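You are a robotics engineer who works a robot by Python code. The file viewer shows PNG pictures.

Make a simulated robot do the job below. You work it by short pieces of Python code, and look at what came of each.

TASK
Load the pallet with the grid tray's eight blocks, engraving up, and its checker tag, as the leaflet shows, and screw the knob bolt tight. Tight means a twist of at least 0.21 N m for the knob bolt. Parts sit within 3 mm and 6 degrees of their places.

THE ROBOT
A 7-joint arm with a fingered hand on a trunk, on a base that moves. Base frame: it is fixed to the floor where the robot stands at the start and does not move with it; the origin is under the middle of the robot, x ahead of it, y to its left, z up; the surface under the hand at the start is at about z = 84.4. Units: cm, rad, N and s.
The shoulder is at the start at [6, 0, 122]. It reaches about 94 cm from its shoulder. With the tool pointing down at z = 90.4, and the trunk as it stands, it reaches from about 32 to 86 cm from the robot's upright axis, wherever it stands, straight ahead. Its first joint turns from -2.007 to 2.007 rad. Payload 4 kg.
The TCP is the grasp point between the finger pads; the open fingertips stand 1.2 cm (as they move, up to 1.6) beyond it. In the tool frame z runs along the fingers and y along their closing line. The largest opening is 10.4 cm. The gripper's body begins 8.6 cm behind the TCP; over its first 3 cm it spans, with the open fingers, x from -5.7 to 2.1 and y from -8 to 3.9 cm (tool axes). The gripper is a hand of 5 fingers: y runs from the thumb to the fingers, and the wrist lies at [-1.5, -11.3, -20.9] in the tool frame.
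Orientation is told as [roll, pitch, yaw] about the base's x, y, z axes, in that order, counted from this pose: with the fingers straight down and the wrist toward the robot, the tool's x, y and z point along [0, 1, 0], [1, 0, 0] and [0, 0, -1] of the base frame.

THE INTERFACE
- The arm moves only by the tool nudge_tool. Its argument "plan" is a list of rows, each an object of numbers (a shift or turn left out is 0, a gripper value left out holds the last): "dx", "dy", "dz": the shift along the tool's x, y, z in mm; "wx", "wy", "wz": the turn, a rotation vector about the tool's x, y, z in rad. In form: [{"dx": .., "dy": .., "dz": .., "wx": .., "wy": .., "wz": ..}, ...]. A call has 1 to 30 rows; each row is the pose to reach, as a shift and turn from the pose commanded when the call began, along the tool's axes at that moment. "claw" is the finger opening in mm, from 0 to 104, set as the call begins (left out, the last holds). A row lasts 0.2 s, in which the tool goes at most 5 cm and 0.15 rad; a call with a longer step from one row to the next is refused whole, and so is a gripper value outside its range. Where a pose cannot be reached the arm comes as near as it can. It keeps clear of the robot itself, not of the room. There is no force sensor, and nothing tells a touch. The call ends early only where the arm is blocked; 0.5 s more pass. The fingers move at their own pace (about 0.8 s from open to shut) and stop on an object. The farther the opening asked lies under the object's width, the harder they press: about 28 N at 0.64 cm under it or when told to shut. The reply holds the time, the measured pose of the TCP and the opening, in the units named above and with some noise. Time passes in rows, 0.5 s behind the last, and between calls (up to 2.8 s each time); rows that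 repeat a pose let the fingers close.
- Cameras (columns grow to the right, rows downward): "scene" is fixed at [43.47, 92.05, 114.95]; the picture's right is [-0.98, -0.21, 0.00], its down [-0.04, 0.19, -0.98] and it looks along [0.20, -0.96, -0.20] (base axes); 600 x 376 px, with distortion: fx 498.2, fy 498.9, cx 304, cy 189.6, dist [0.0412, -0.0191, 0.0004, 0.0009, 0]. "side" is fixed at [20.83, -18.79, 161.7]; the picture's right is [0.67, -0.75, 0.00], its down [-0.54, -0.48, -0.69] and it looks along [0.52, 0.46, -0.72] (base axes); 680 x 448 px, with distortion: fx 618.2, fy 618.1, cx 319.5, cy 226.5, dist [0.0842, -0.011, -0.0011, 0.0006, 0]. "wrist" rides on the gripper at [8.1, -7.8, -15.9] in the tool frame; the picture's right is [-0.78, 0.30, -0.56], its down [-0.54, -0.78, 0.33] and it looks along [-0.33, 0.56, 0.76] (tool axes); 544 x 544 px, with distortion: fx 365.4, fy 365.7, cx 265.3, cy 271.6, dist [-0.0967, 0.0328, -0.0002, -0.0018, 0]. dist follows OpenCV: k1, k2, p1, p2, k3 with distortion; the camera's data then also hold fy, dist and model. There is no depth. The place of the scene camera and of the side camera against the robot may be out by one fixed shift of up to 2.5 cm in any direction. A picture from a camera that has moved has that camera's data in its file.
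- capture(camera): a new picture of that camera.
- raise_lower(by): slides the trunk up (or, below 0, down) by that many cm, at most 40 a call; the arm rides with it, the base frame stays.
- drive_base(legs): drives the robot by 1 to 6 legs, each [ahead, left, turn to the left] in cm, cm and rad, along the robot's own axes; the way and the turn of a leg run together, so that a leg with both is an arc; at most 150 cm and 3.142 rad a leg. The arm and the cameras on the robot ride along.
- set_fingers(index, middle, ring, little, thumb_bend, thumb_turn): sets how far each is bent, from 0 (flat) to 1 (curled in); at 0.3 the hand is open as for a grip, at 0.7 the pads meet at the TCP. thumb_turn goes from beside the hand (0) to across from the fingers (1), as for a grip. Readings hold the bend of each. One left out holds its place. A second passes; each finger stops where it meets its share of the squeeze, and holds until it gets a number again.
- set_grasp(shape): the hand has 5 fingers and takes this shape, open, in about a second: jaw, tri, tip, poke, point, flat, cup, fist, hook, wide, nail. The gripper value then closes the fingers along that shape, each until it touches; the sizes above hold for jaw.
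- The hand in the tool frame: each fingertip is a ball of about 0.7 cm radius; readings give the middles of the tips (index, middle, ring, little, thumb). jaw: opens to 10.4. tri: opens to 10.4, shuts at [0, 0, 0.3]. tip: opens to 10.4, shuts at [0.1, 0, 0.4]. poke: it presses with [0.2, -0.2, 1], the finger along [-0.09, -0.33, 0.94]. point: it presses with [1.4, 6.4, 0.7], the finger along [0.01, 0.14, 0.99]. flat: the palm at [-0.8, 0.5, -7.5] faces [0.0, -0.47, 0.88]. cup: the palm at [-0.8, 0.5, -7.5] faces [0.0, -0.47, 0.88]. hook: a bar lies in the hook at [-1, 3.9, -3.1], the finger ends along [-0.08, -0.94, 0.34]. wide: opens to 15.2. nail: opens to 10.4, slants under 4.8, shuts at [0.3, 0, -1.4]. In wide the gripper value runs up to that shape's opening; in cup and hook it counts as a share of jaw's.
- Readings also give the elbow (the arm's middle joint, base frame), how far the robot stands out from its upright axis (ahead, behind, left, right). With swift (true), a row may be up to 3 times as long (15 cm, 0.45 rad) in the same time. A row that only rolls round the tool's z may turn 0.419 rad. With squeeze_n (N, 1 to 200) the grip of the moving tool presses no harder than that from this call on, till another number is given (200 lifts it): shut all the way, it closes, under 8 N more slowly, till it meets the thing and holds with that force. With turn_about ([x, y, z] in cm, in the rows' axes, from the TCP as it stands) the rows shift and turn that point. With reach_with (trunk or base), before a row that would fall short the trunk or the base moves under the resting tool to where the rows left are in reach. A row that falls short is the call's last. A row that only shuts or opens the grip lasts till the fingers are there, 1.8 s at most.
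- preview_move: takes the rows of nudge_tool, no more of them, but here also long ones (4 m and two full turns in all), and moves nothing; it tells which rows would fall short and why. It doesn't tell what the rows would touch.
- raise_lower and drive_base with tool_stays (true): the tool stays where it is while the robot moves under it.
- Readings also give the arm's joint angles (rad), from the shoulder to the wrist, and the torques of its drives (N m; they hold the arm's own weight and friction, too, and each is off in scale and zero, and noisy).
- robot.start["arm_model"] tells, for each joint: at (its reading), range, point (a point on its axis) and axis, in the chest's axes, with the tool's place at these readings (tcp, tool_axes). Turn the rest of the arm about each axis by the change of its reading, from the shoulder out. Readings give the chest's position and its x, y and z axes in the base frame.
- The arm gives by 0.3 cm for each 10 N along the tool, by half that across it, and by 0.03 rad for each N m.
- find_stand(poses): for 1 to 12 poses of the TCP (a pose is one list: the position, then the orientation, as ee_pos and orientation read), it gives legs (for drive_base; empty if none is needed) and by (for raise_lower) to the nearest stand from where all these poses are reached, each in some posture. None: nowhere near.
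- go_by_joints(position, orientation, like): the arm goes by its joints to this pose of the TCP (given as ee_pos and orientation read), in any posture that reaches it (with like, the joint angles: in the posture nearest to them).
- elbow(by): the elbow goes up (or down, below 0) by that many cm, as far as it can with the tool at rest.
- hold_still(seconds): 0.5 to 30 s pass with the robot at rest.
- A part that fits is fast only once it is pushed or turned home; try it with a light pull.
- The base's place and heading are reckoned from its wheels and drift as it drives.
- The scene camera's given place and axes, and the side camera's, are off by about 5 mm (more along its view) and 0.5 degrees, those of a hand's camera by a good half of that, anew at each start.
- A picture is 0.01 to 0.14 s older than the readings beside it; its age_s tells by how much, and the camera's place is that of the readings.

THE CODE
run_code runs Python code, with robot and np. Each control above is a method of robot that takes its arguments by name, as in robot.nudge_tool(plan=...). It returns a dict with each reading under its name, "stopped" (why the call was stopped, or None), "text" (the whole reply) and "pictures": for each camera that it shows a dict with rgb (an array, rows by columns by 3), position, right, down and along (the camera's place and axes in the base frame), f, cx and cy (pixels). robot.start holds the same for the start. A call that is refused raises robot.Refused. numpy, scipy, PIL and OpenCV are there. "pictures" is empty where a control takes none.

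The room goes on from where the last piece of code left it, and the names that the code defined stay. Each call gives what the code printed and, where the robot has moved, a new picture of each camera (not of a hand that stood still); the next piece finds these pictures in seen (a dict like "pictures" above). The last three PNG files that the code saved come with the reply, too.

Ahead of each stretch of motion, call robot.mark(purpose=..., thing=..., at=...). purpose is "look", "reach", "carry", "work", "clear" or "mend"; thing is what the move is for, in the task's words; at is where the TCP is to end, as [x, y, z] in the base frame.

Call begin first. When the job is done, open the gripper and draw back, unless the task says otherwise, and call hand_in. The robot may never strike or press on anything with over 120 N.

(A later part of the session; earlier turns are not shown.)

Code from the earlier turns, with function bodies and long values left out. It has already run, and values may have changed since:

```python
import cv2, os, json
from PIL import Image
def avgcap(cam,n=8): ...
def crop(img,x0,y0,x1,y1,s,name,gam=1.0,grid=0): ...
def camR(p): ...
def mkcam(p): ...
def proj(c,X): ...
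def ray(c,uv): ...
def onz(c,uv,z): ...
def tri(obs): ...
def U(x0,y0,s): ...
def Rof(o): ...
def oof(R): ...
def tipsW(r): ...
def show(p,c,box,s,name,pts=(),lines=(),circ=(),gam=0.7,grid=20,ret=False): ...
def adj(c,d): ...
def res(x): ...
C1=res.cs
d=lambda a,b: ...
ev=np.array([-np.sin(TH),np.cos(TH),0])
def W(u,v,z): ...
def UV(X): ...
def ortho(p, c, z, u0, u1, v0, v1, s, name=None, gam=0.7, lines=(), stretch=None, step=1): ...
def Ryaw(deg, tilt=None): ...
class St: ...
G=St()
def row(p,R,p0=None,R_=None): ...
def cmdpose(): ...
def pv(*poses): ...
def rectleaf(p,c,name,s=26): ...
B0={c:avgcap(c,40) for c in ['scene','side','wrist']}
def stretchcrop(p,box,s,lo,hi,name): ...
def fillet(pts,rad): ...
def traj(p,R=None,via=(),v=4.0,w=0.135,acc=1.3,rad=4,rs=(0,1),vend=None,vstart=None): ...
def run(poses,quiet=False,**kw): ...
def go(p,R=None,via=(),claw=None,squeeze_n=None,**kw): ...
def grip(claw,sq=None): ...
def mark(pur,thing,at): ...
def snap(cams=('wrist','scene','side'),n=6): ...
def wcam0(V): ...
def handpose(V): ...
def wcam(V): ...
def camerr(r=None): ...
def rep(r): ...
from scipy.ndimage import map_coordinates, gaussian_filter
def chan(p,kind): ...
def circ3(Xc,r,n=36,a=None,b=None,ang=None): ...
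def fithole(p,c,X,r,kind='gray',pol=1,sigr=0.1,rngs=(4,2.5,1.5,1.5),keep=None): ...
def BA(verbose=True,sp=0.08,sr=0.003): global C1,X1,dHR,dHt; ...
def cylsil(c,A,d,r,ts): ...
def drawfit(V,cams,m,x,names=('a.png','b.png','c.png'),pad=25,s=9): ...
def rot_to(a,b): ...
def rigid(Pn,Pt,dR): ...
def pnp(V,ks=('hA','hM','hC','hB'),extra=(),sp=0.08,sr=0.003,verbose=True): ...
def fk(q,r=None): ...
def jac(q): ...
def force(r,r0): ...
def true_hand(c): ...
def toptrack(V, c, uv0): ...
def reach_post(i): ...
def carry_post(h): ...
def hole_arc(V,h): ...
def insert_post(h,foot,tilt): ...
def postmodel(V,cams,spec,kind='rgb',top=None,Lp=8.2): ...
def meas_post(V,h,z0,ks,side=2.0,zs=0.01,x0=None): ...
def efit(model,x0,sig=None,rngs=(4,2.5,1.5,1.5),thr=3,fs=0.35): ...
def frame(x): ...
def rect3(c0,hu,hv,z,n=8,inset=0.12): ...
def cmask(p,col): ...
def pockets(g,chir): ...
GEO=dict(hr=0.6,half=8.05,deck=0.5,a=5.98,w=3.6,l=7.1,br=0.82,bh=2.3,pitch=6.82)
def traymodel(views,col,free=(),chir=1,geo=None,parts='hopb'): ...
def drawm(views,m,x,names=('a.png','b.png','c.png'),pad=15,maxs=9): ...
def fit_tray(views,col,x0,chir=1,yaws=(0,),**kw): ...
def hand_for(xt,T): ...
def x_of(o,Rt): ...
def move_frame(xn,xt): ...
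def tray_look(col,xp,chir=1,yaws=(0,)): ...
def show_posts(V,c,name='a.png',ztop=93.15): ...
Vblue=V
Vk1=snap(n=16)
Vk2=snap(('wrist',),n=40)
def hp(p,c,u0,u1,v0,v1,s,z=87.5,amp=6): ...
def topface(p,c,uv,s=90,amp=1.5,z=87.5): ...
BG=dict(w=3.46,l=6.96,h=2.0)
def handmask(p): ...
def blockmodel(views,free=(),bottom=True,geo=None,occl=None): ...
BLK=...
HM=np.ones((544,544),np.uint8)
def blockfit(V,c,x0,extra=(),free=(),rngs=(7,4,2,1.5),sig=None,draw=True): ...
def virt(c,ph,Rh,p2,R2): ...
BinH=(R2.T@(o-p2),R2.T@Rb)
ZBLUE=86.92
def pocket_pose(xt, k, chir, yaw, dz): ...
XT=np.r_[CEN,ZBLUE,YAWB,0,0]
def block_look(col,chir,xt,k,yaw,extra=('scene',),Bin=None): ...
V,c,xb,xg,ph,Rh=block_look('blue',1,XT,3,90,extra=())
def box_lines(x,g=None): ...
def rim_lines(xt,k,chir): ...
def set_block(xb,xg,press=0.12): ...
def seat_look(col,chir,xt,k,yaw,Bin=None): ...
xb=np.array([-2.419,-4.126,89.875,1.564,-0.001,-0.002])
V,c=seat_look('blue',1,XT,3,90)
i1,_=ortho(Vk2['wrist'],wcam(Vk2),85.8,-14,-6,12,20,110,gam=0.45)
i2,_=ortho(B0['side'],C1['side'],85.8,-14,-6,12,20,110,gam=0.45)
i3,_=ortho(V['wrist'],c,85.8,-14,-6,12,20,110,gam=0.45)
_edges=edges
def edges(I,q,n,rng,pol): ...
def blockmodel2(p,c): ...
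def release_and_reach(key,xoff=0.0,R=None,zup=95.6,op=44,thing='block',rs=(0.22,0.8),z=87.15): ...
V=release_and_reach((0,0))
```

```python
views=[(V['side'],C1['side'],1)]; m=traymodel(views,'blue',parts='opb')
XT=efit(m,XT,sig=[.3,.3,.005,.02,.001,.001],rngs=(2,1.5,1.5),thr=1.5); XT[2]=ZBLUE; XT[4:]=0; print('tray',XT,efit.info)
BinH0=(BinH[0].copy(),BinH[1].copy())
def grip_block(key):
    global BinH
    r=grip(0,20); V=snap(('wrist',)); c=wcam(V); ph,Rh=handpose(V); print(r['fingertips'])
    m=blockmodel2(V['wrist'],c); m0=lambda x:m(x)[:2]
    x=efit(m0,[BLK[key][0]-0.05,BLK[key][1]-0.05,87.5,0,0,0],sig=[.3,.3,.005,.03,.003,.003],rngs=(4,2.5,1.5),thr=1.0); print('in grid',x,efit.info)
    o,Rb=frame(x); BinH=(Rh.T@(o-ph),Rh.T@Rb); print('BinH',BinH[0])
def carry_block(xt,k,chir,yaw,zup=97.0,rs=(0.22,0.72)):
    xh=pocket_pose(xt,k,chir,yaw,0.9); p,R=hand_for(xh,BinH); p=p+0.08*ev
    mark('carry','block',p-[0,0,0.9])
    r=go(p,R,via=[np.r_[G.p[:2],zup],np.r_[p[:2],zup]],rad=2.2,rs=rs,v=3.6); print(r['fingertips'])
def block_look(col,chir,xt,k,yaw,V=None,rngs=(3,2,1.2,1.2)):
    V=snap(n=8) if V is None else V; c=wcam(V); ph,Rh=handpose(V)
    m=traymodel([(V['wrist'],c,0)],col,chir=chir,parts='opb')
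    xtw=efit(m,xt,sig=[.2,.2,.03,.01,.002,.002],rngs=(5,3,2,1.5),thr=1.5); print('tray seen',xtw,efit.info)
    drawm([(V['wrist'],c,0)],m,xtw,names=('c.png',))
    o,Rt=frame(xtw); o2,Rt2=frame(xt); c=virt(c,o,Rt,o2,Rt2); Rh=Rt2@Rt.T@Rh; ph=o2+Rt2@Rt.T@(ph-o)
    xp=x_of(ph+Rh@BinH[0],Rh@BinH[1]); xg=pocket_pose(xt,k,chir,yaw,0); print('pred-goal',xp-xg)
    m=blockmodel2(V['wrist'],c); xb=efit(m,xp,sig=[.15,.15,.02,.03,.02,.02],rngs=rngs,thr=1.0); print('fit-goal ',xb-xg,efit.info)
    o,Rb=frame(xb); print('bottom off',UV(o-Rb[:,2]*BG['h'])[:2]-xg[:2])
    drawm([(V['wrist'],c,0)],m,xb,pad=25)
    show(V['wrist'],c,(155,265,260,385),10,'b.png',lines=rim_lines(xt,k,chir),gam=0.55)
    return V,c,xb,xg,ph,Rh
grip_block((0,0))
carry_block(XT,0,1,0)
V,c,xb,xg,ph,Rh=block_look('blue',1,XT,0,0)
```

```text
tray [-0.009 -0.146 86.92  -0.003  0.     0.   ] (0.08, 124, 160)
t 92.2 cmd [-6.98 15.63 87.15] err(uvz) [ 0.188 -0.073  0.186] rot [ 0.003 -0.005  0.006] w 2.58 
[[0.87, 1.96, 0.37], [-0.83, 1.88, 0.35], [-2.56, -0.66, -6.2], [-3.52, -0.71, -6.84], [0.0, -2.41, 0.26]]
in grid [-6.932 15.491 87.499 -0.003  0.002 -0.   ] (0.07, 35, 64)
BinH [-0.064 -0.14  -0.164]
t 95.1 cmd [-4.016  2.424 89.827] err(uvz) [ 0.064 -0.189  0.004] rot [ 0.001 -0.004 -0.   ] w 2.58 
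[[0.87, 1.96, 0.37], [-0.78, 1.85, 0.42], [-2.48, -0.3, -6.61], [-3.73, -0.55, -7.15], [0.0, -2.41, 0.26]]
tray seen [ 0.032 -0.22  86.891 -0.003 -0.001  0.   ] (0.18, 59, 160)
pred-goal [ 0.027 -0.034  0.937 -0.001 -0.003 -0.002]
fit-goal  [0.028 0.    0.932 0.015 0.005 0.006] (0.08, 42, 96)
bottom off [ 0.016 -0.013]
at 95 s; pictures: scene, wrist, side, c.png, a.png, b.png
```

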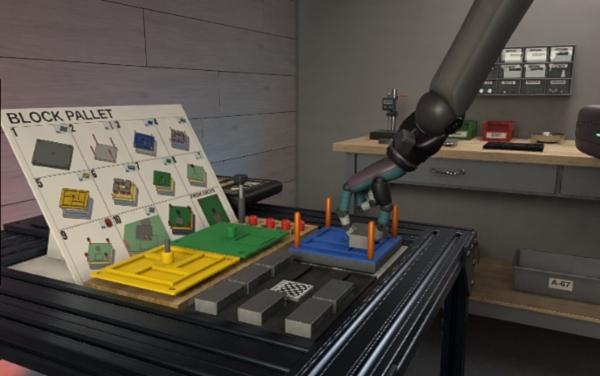

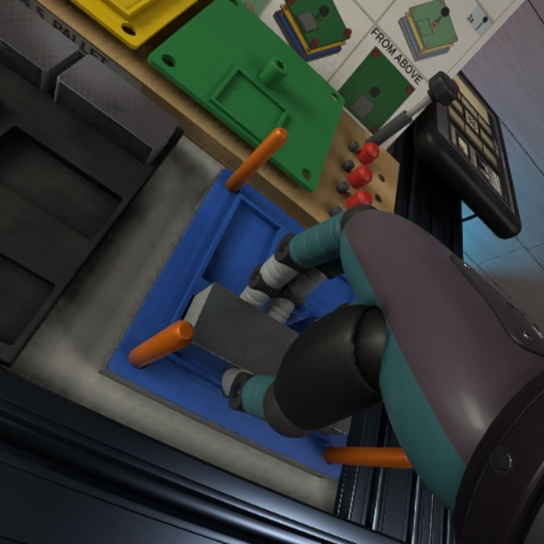

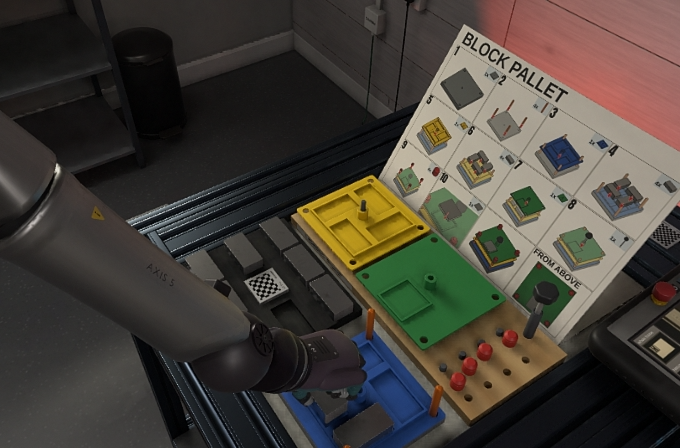

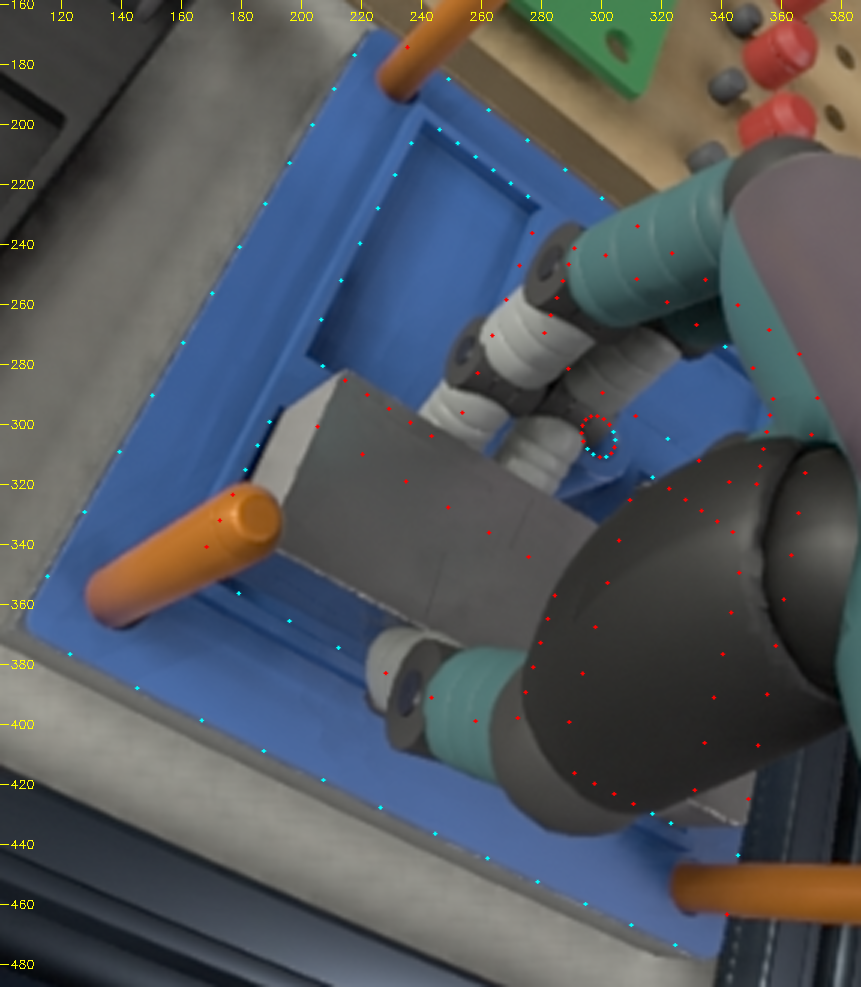

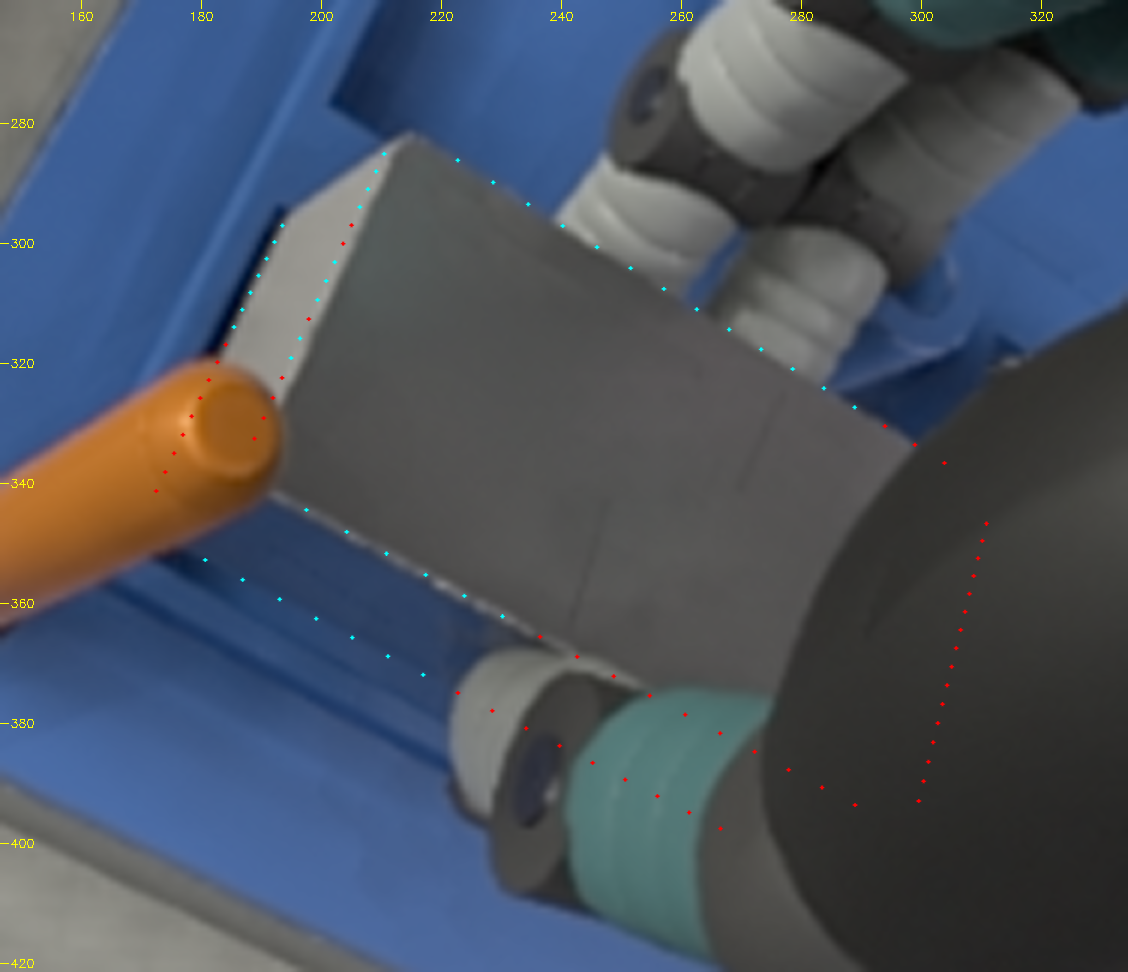

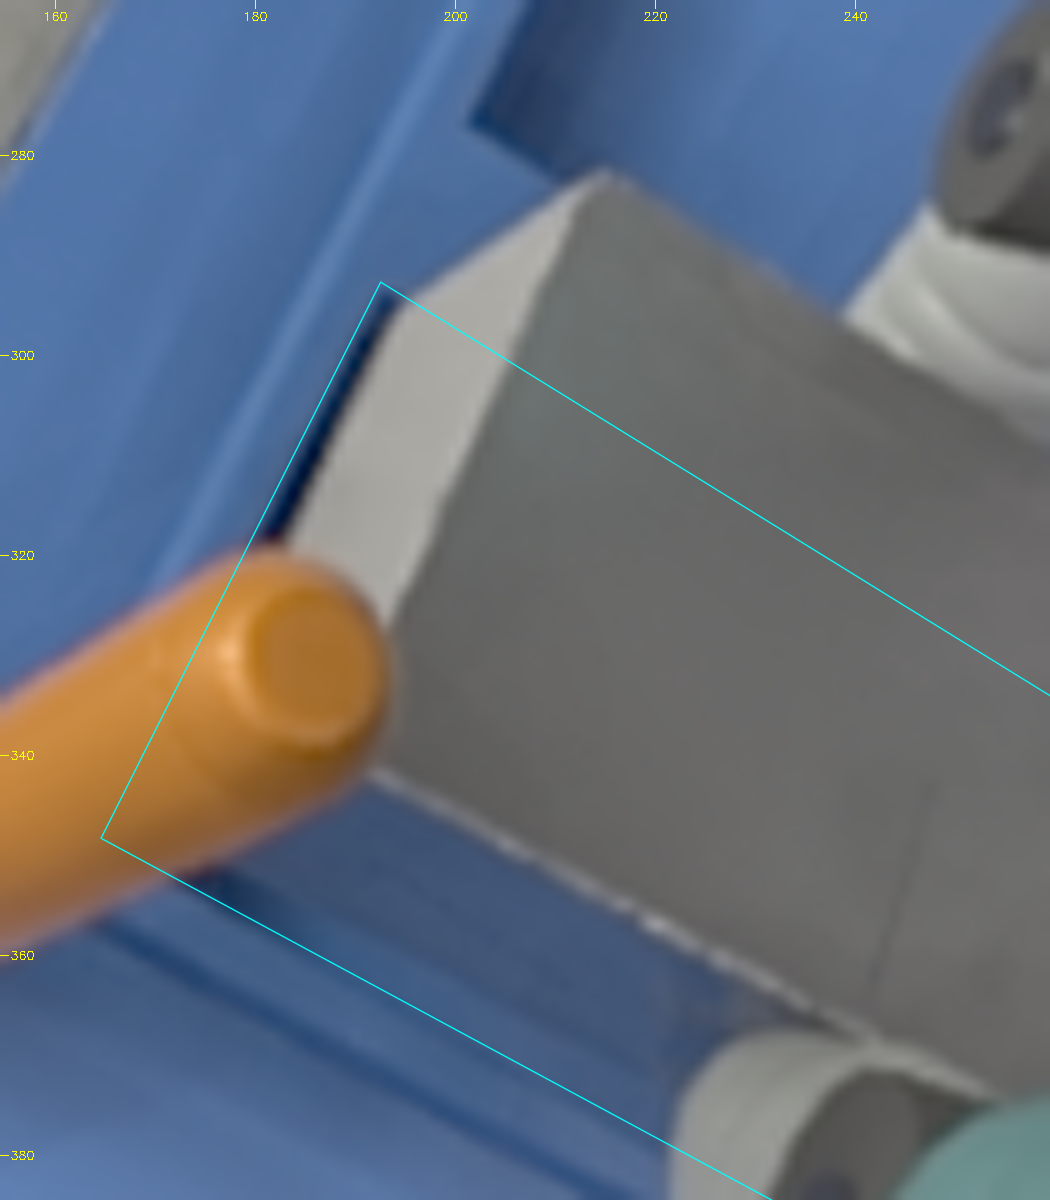

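```python
def finish_block(col,chir,xt,k,yaw):
    global BinH
    o,Rb=frame(xb); BinH=(Rh.T@(o-ph),Rh.T@Rb)
    set_block(xb,xg); return seat_look(col,chir,xt,k,yaw)
V,c=finish_block('blue',1,XT,0,0)
```

```text
t 96.9 cmd [-4.04   2.423 88.777] err(uvz) [ 0.196  0.042 -0.008] rot [-0.002 -0.005  0.008] w 2.56 
F [-1.073  0.445  1.112] [[0.87, 1.96, 0.37], [-0.78, 1.85, 0.42], [-2.48, -0.3, -6.61], [-3.73, -0.55, -7.15], [0.0, -2.41, 0.26]]
tray seen [ 0.105  0.034 86.938 -0.    -0.001 -0.001] (0.21, 59, 160)
pred-goal [ 0.066 -0.009 -0.18   0.005 -0.001  0.004]
at 97 s; pictures: scene, wrist, side, a.png, b.png
```

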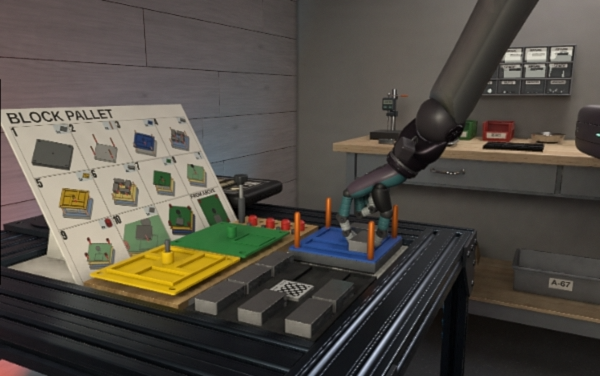

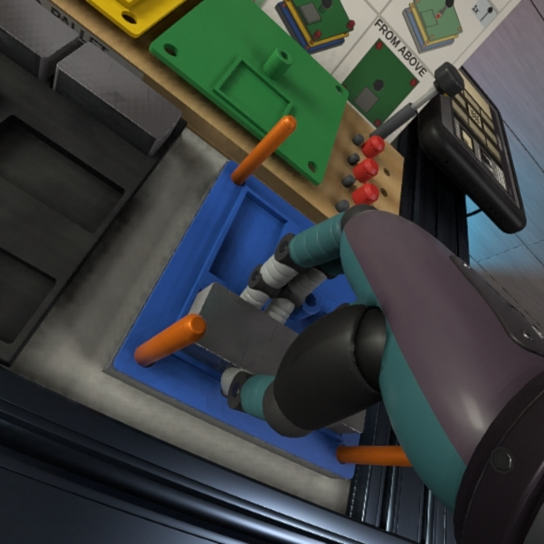

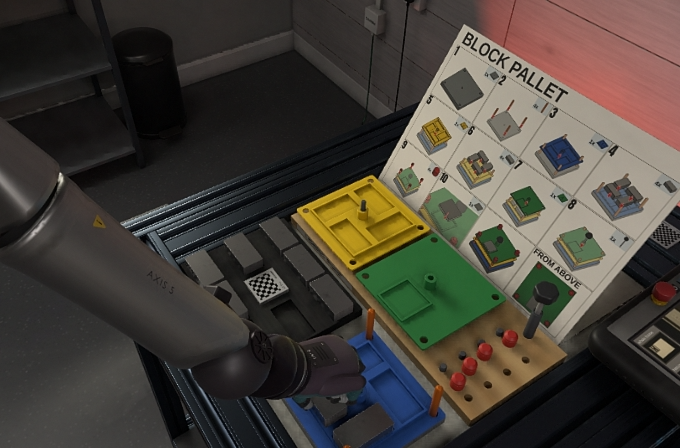

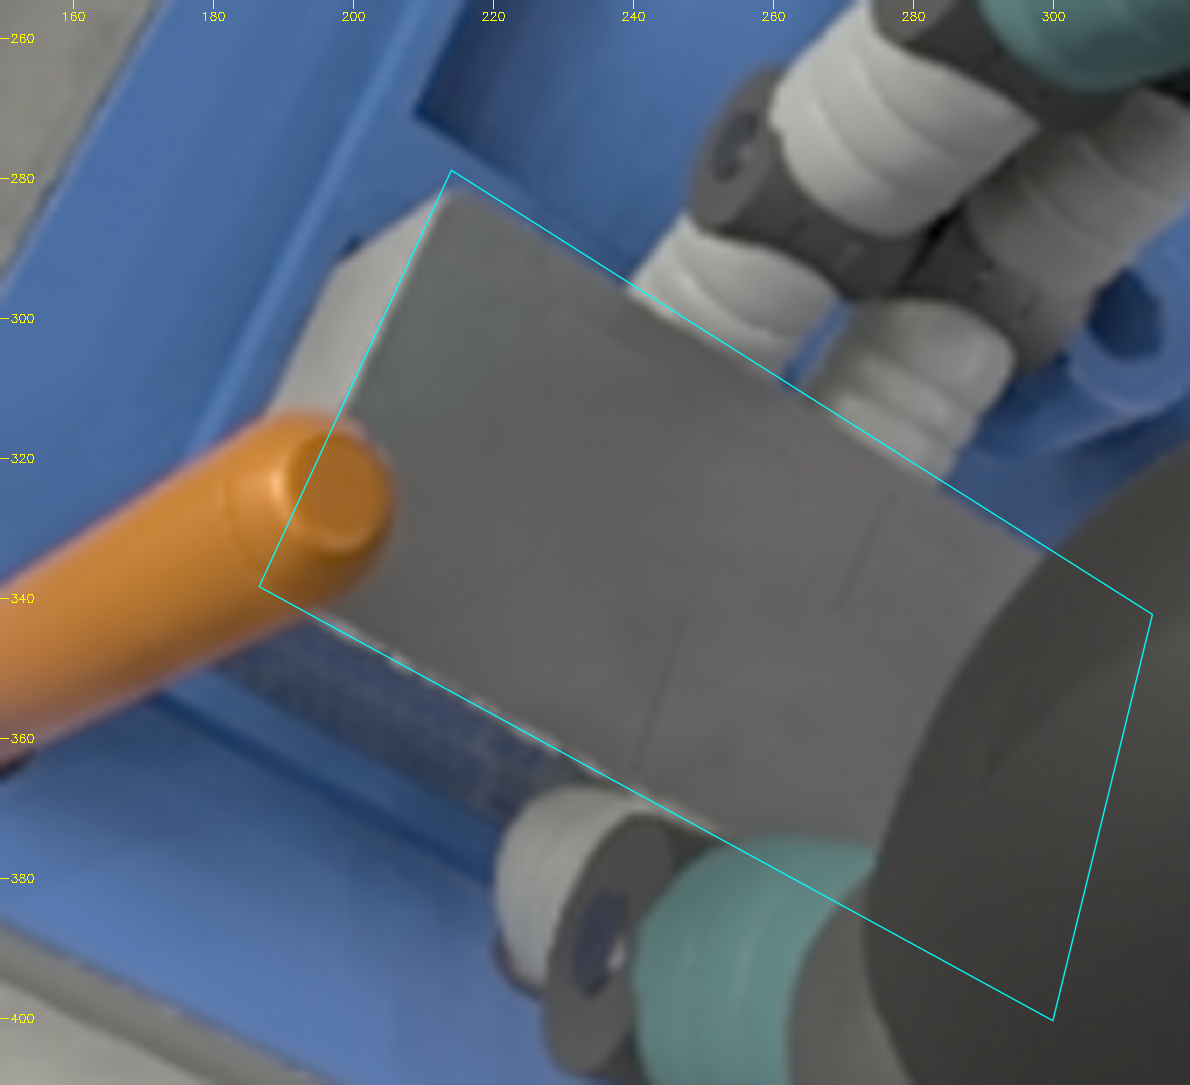

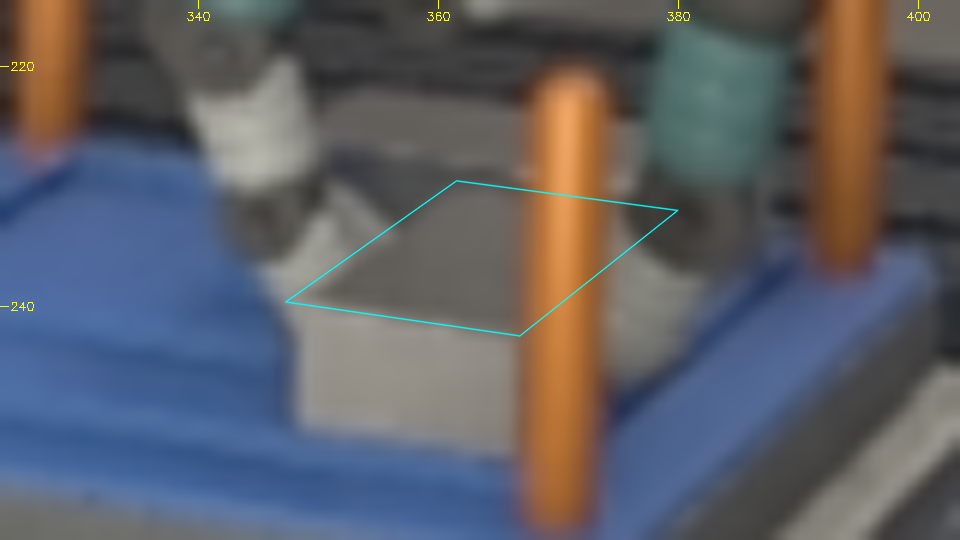

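```python
V=release_and_reach((2,0))
show(V['side'],C1['side'],(270,330,450,448),7,'d.png',lines=[box_lines(pocket_pose(XT,k,1,y,0))[0] for k,y in ((3,90),(0,0))])
ph,Rh=handpose(V); assert np.abs((Rh.T@(W(*BLK[2,0],87.5)-ph))[:2]).max()<0.3
grip_block((2,0))
carry_block(XT,1,1,-90)
V,c,xb,xg,ph,Rh=block_look('blue',1,XT,1,-90)
```

```text
t 98.3 cmd [-4.04   2.423 88.777] err(uvz) [0.192 0.053 0.031] rot [-0.002 -0.005  0.008] w 4.42 
t 101.3 cmd [ 6.39 15.63 87.15] err(uvz) [-0.008 -0.153  0.101] rot [ 0.001 -0.007  0.005] w 4.44 
block in tool [ 0.104 -0.05  -0.249]
t 103.0 cmd [ 6.39 15.63 87.15] err(uvz) [ 0.079 -0.111  0.095] rot [ 0.002 -0.005  0.003] w 2.61 
[[0.89, 1.96, 0.45], [-0.76, 1.99, 0.48], [-2.42, -0.65, -6.2], [-3.56, -0.8, -6.66], [0.07, -2.33, 0.3]]
in grid [ 6.308 15.432 87.499 -0.001  0.003  0.   ] (0.15, 35, 64)
BinH [-0.086 -0.16  -0.255]
t 107.3 cmd [ 2.502  3.919 89.737] err(uvz) [ 0.221 -0.119  0.011] rot [-0.006 -0.005 -0.001] w 2.6 
[[0.89, 1.96, 0.45], [-0.76, 1.99, 0.48], [-2.45, -0.54, -6.45], [-3.72, -0.47, -7.11], [0.07, -2.33, 0.3]]
tray seen [ 0.125 -0.091 86.924 -0.003 -0.001  0.002] (0.14, 61, 160)
pred-goal [ 0.089 -0.099  0.912 -0.002 -0.005  0.002]
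fit-goal  [ 0.034 -0.116  0.902  0.018 -0.042 -0.007] (0.19, 41, 96)
bottom off [ 0.126 -0.1  ]
at 107 s; pictures: scene, wrist, side, c.png, a.png, b.png
```

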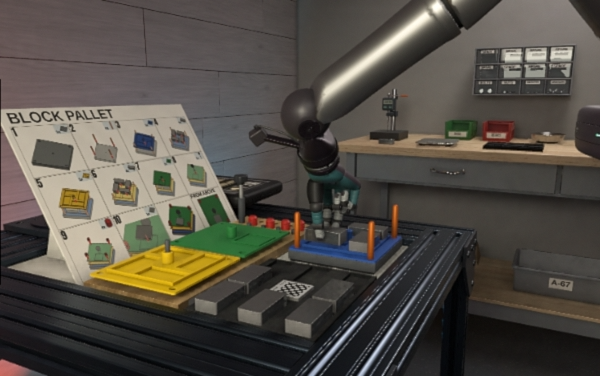

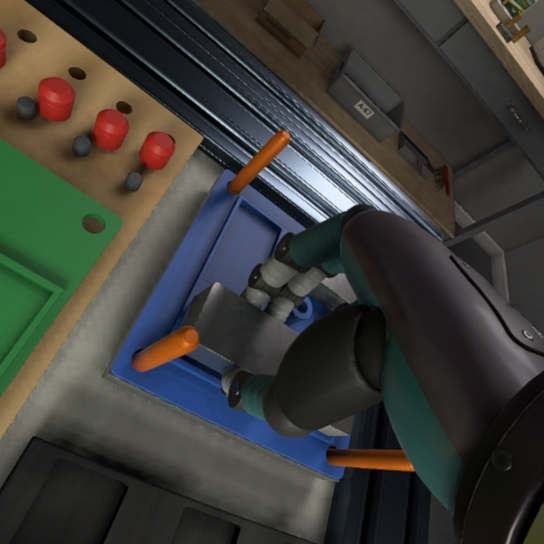

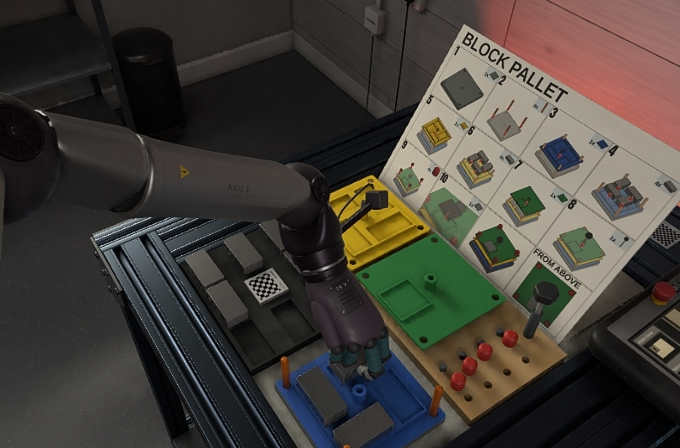

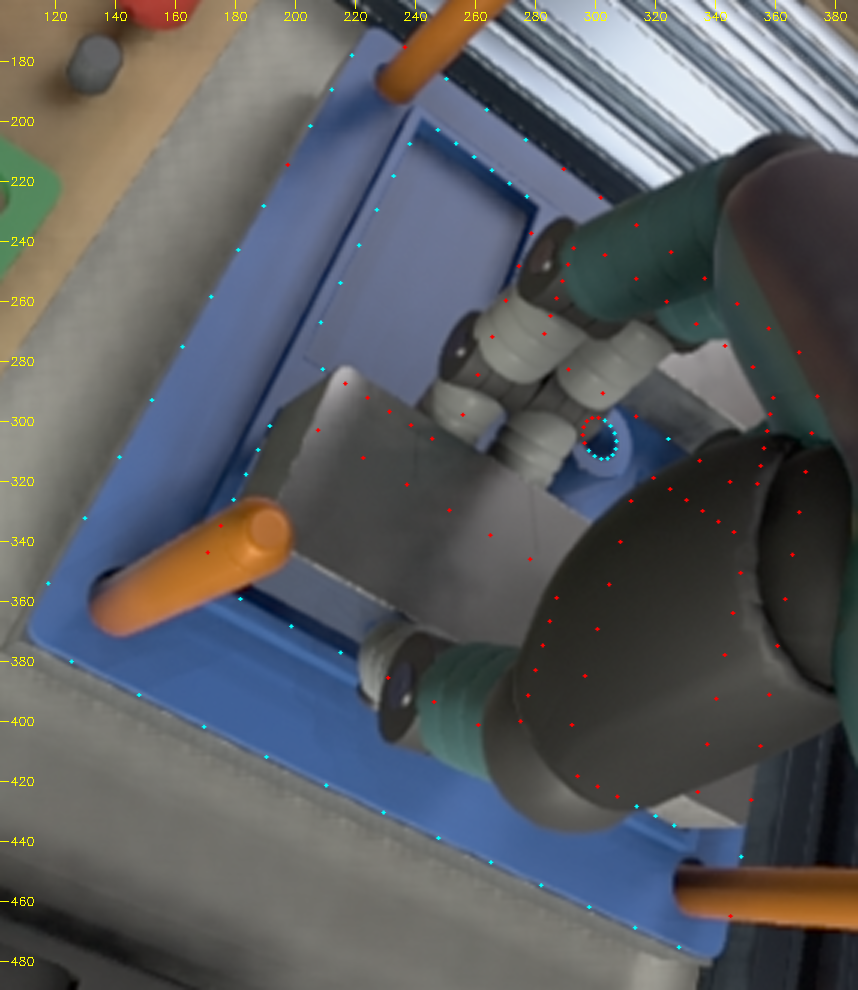

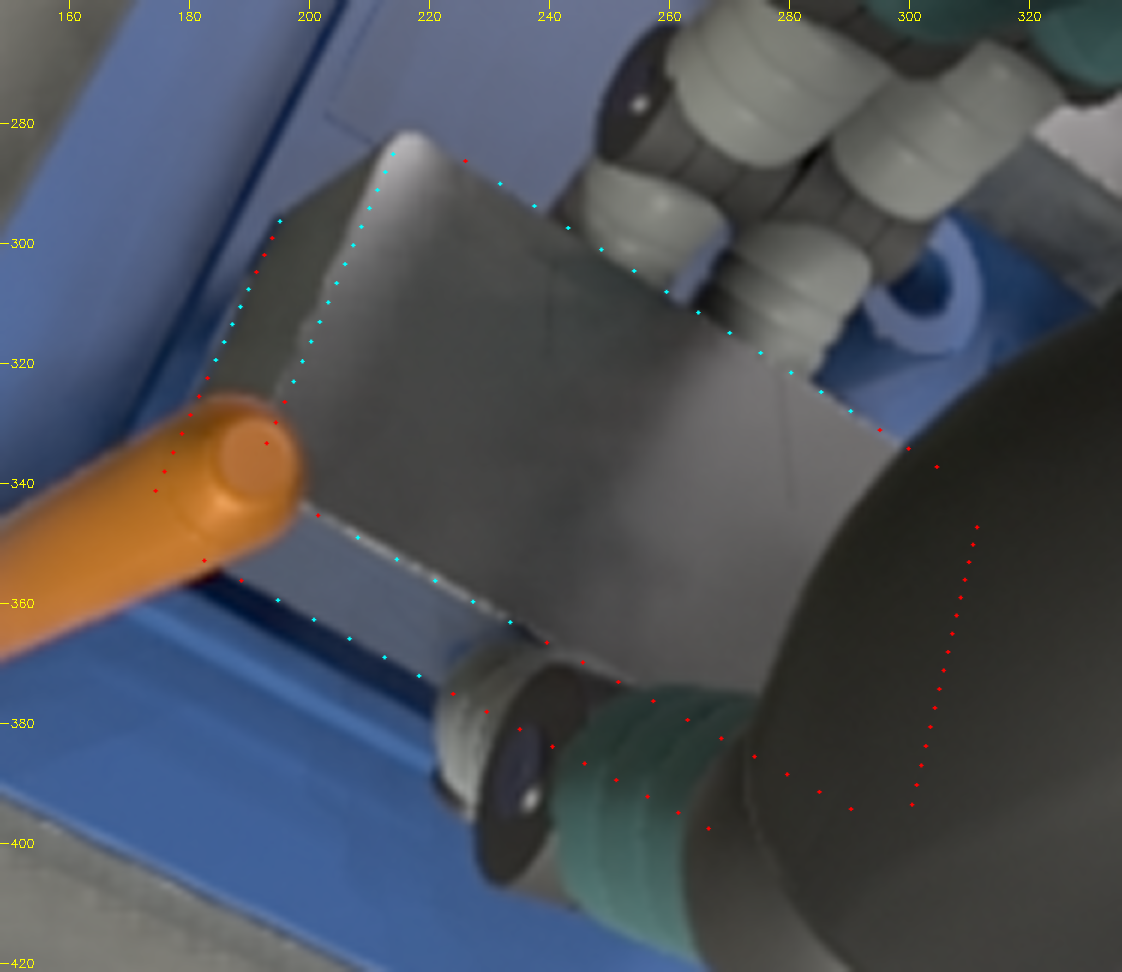

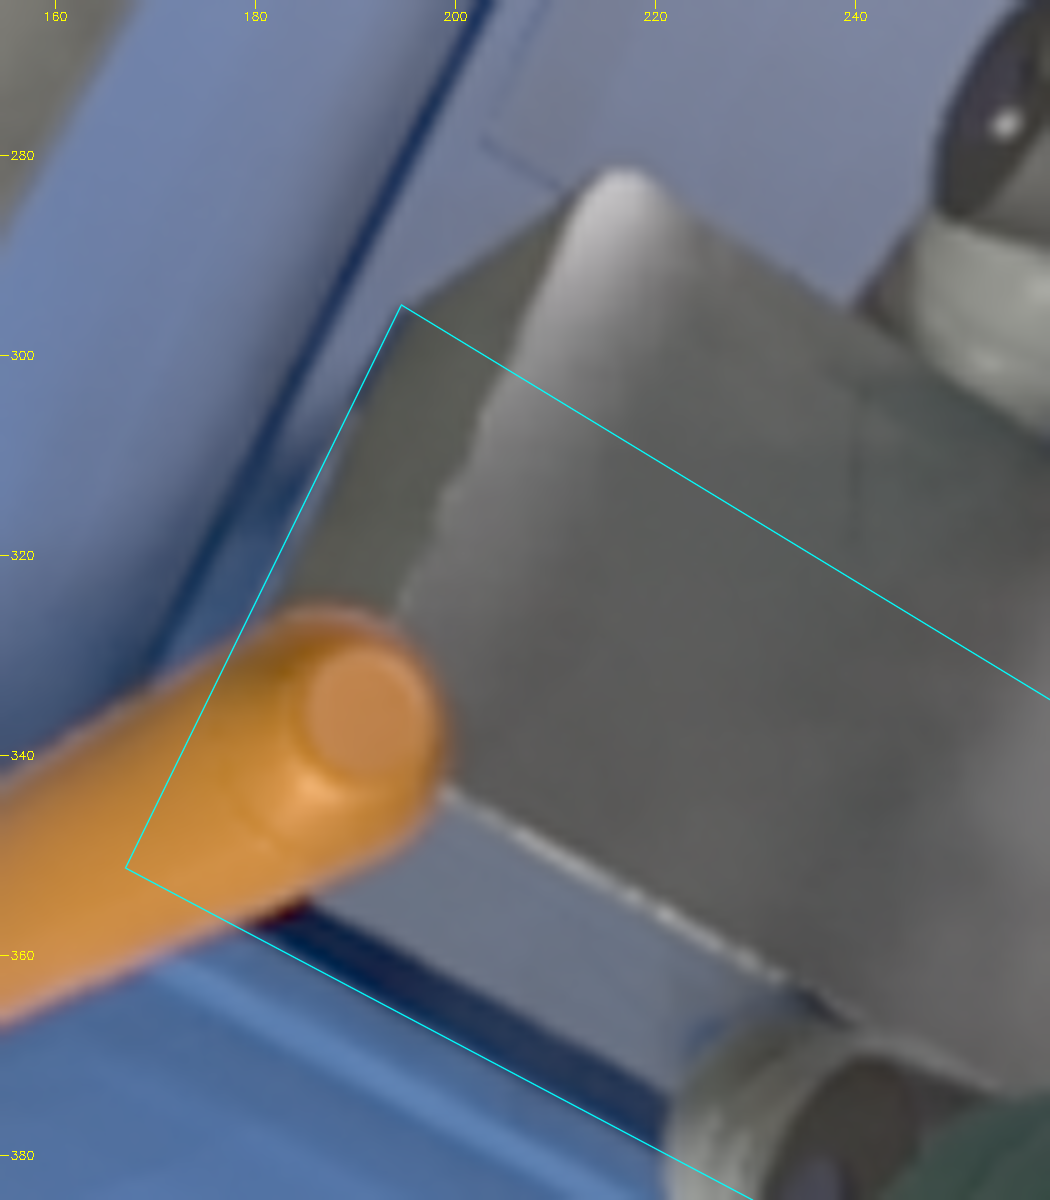

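```python
xb=xg+np.array([0.095,-0.10,0.91,0.005,-0.006,0.0])
V,c=finish_block('blue',1,XT,1,-90)
```

```text
t 108.8 cmd [ 2.406  4.019 88.707] err(uvz) [ 0.113 -0.112  0.177] rot [ 0.    -0.008  0.003] w 2.6 
F [ 0.163  0.534 -0.127] [[0.89, 1.96, 0.45], [-0.76, 1.99, 0.48], [-2.45, -0.54, -6.45], [-3.72, -0.47, -7.11], [0.07, -2.33, 0.3]]
tray seen [ 0.037 -0.095 87.091 -0.004 -0.001  0.003] (0.18, 64, 160)
pred-goal [-0.022  0.01  -0.115  0.005 -0.001 -0.008]
at 109 s; pictures: scene, wrist, side, a.png, b.png
```

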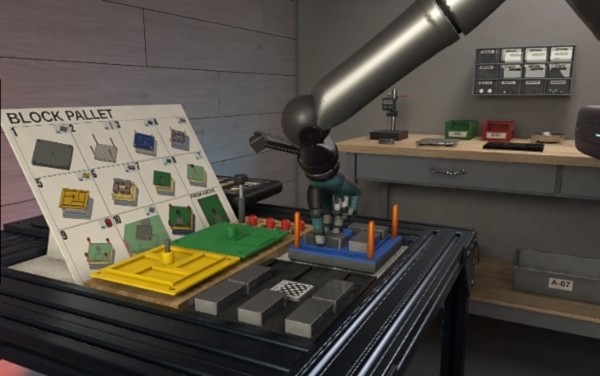

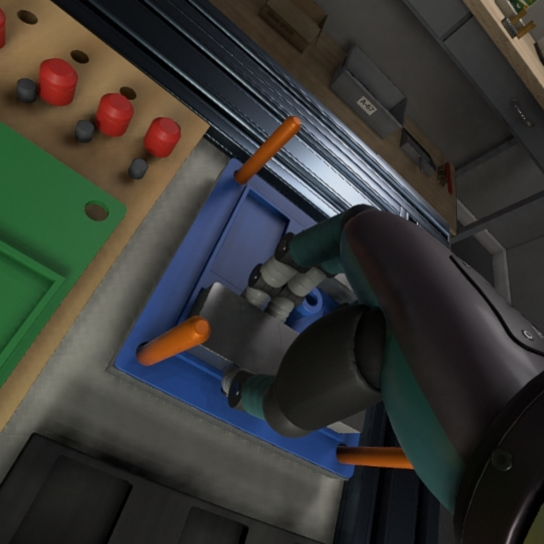

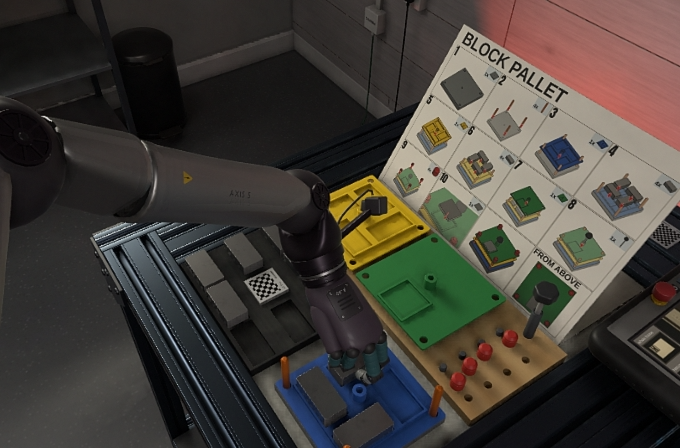

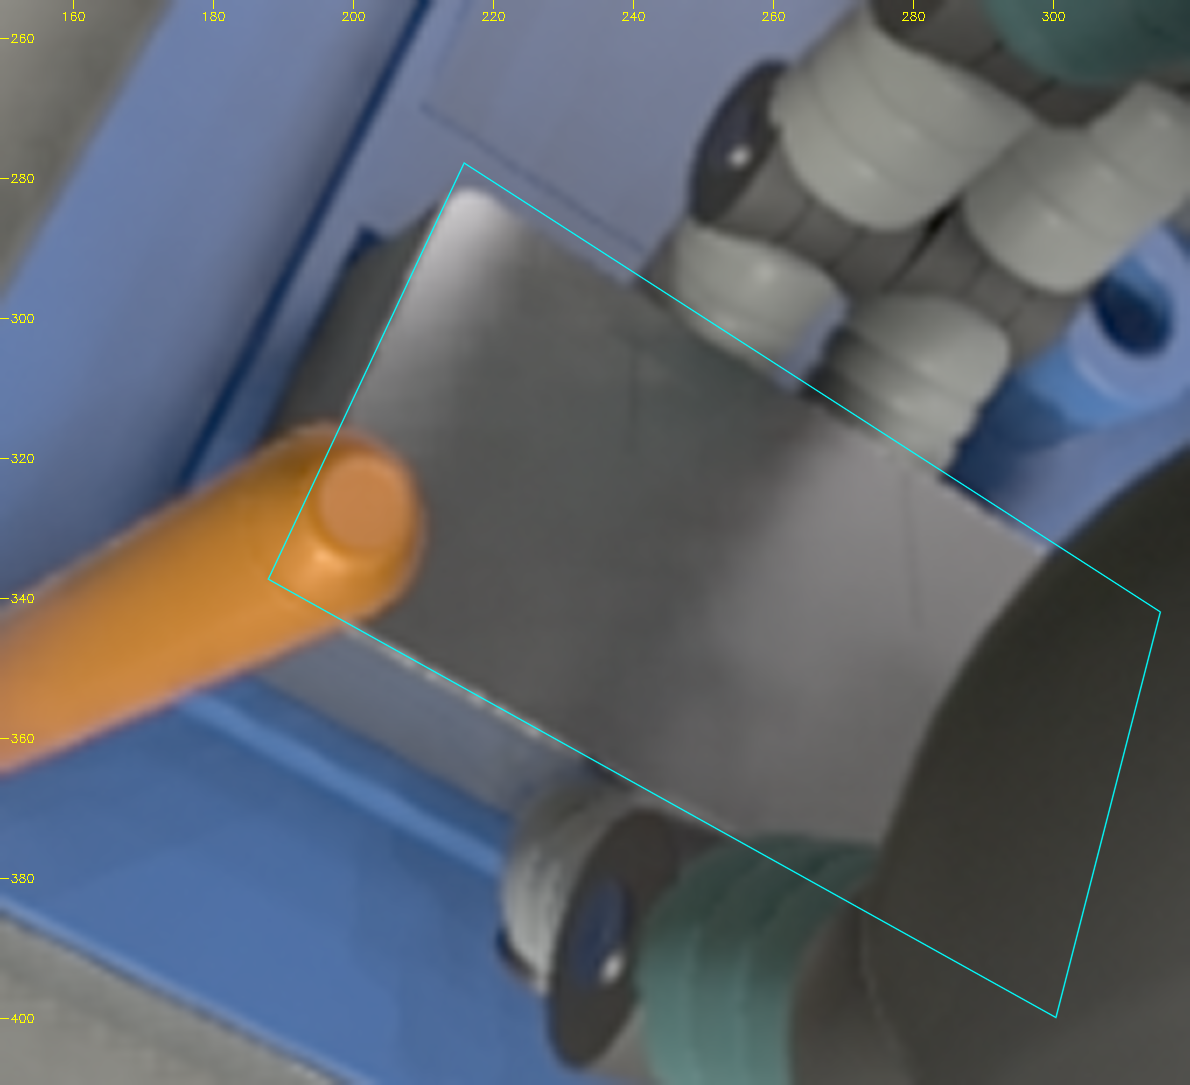

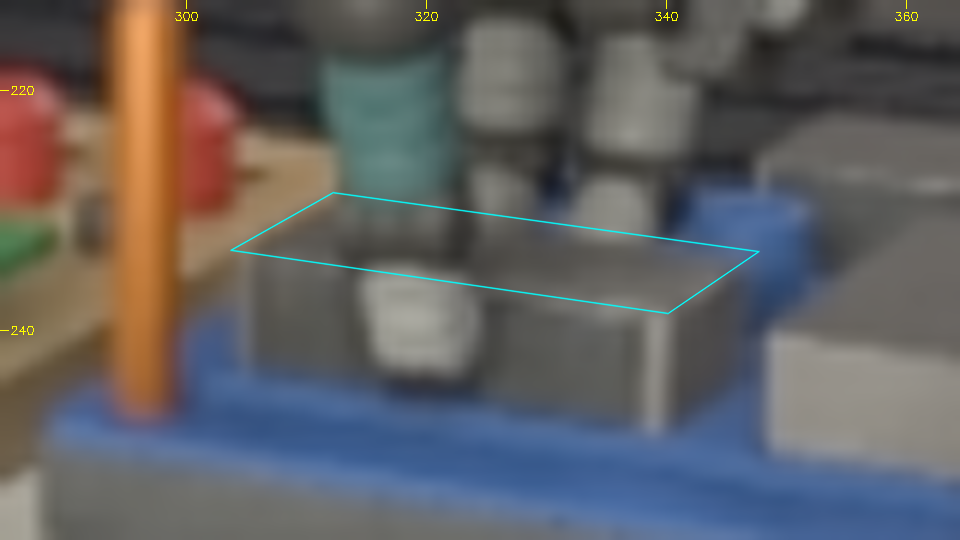

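```python
def toolortho(p,c,ph,Rh,ax,val,a0,a1,z0,z1,s=80,gam=0.55):
    A=a0+(np.arange(int((a1-a0)*s))+.5)/s; Z=z0+(np.arange(int((z1-z0)*s))+.5)/s; AA,ZZ=np.meshgrid(A,Z)
    Pt=np.stack([AA,np.full_like(AA,val),ZZ],-1) if ax=='y' else np.stack([np.full_like(AA,val),AA,ZZ],-1)
    q=proj(c,ph+Pt@Rh.T).astype(np.float32); im=cv2.remap(p['f32'],q[...,0],q[...,1],cv2.INTER_CUBIC)
    im=np.clip(255*(np.clip(im,0,255)/255)**gam,0,255).astype(np.uint8).copy()
    for a in range(int(np.ceil(a0)),int(a1)+1): x=int((a-a0)*s); cv2.line(im,(x,0),(x,im.shape[0]),(255,255,0),1); cv2.putText(im,str(a),(x+2,12),0,0.45,(255,255,0),1)
    for z in range(int(np.ceil(z0)),int(z1)+1): y=int((z-z0)*s); cv2.line(im,(0,y),(im.shape[1],y),(255,255,0),1); cv2.putText(im,str(z),(2,y-2),0,0.45,(255,255,0),1)
    return im
ph,Rh=handpose(V)
Image.fromarray(np.hstack([toolortho(V['scene'],C1['scene'],ph,Rh,'y',2.2,-7,3,-10,2,70),toolortho(V['scene'],C1['scene'],ph,Rh,'y',-2.6,-7,3,-10,2,70)])).save('a.png')
p1,R1=handpose(Vk1); p3,R3=handpose(Vblue)
Image.fromarray(np.hstack([toolortho(Vk1['scene'],C1['scene'],p1,R1,'x',0,-6,6,-10,2,60),toolortho(Vk1['scene'],C1['scene'],p1,R1,'x',-4.2,-6,6,-10,2,60)])).save('b.png')
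Image.fromarray(np.hstack([toolortho(V['side'],C1['side'],ph,Rh,'y',2.2,-7,3,-10,2,70),toolortho(Vblue['side'],C1['side'],p3,R3,'x',-4.2,-5,5,-10,2,70)])).save('c.png')
```

```text
at 109 s; pictures: a.png, b.png, c.png
```

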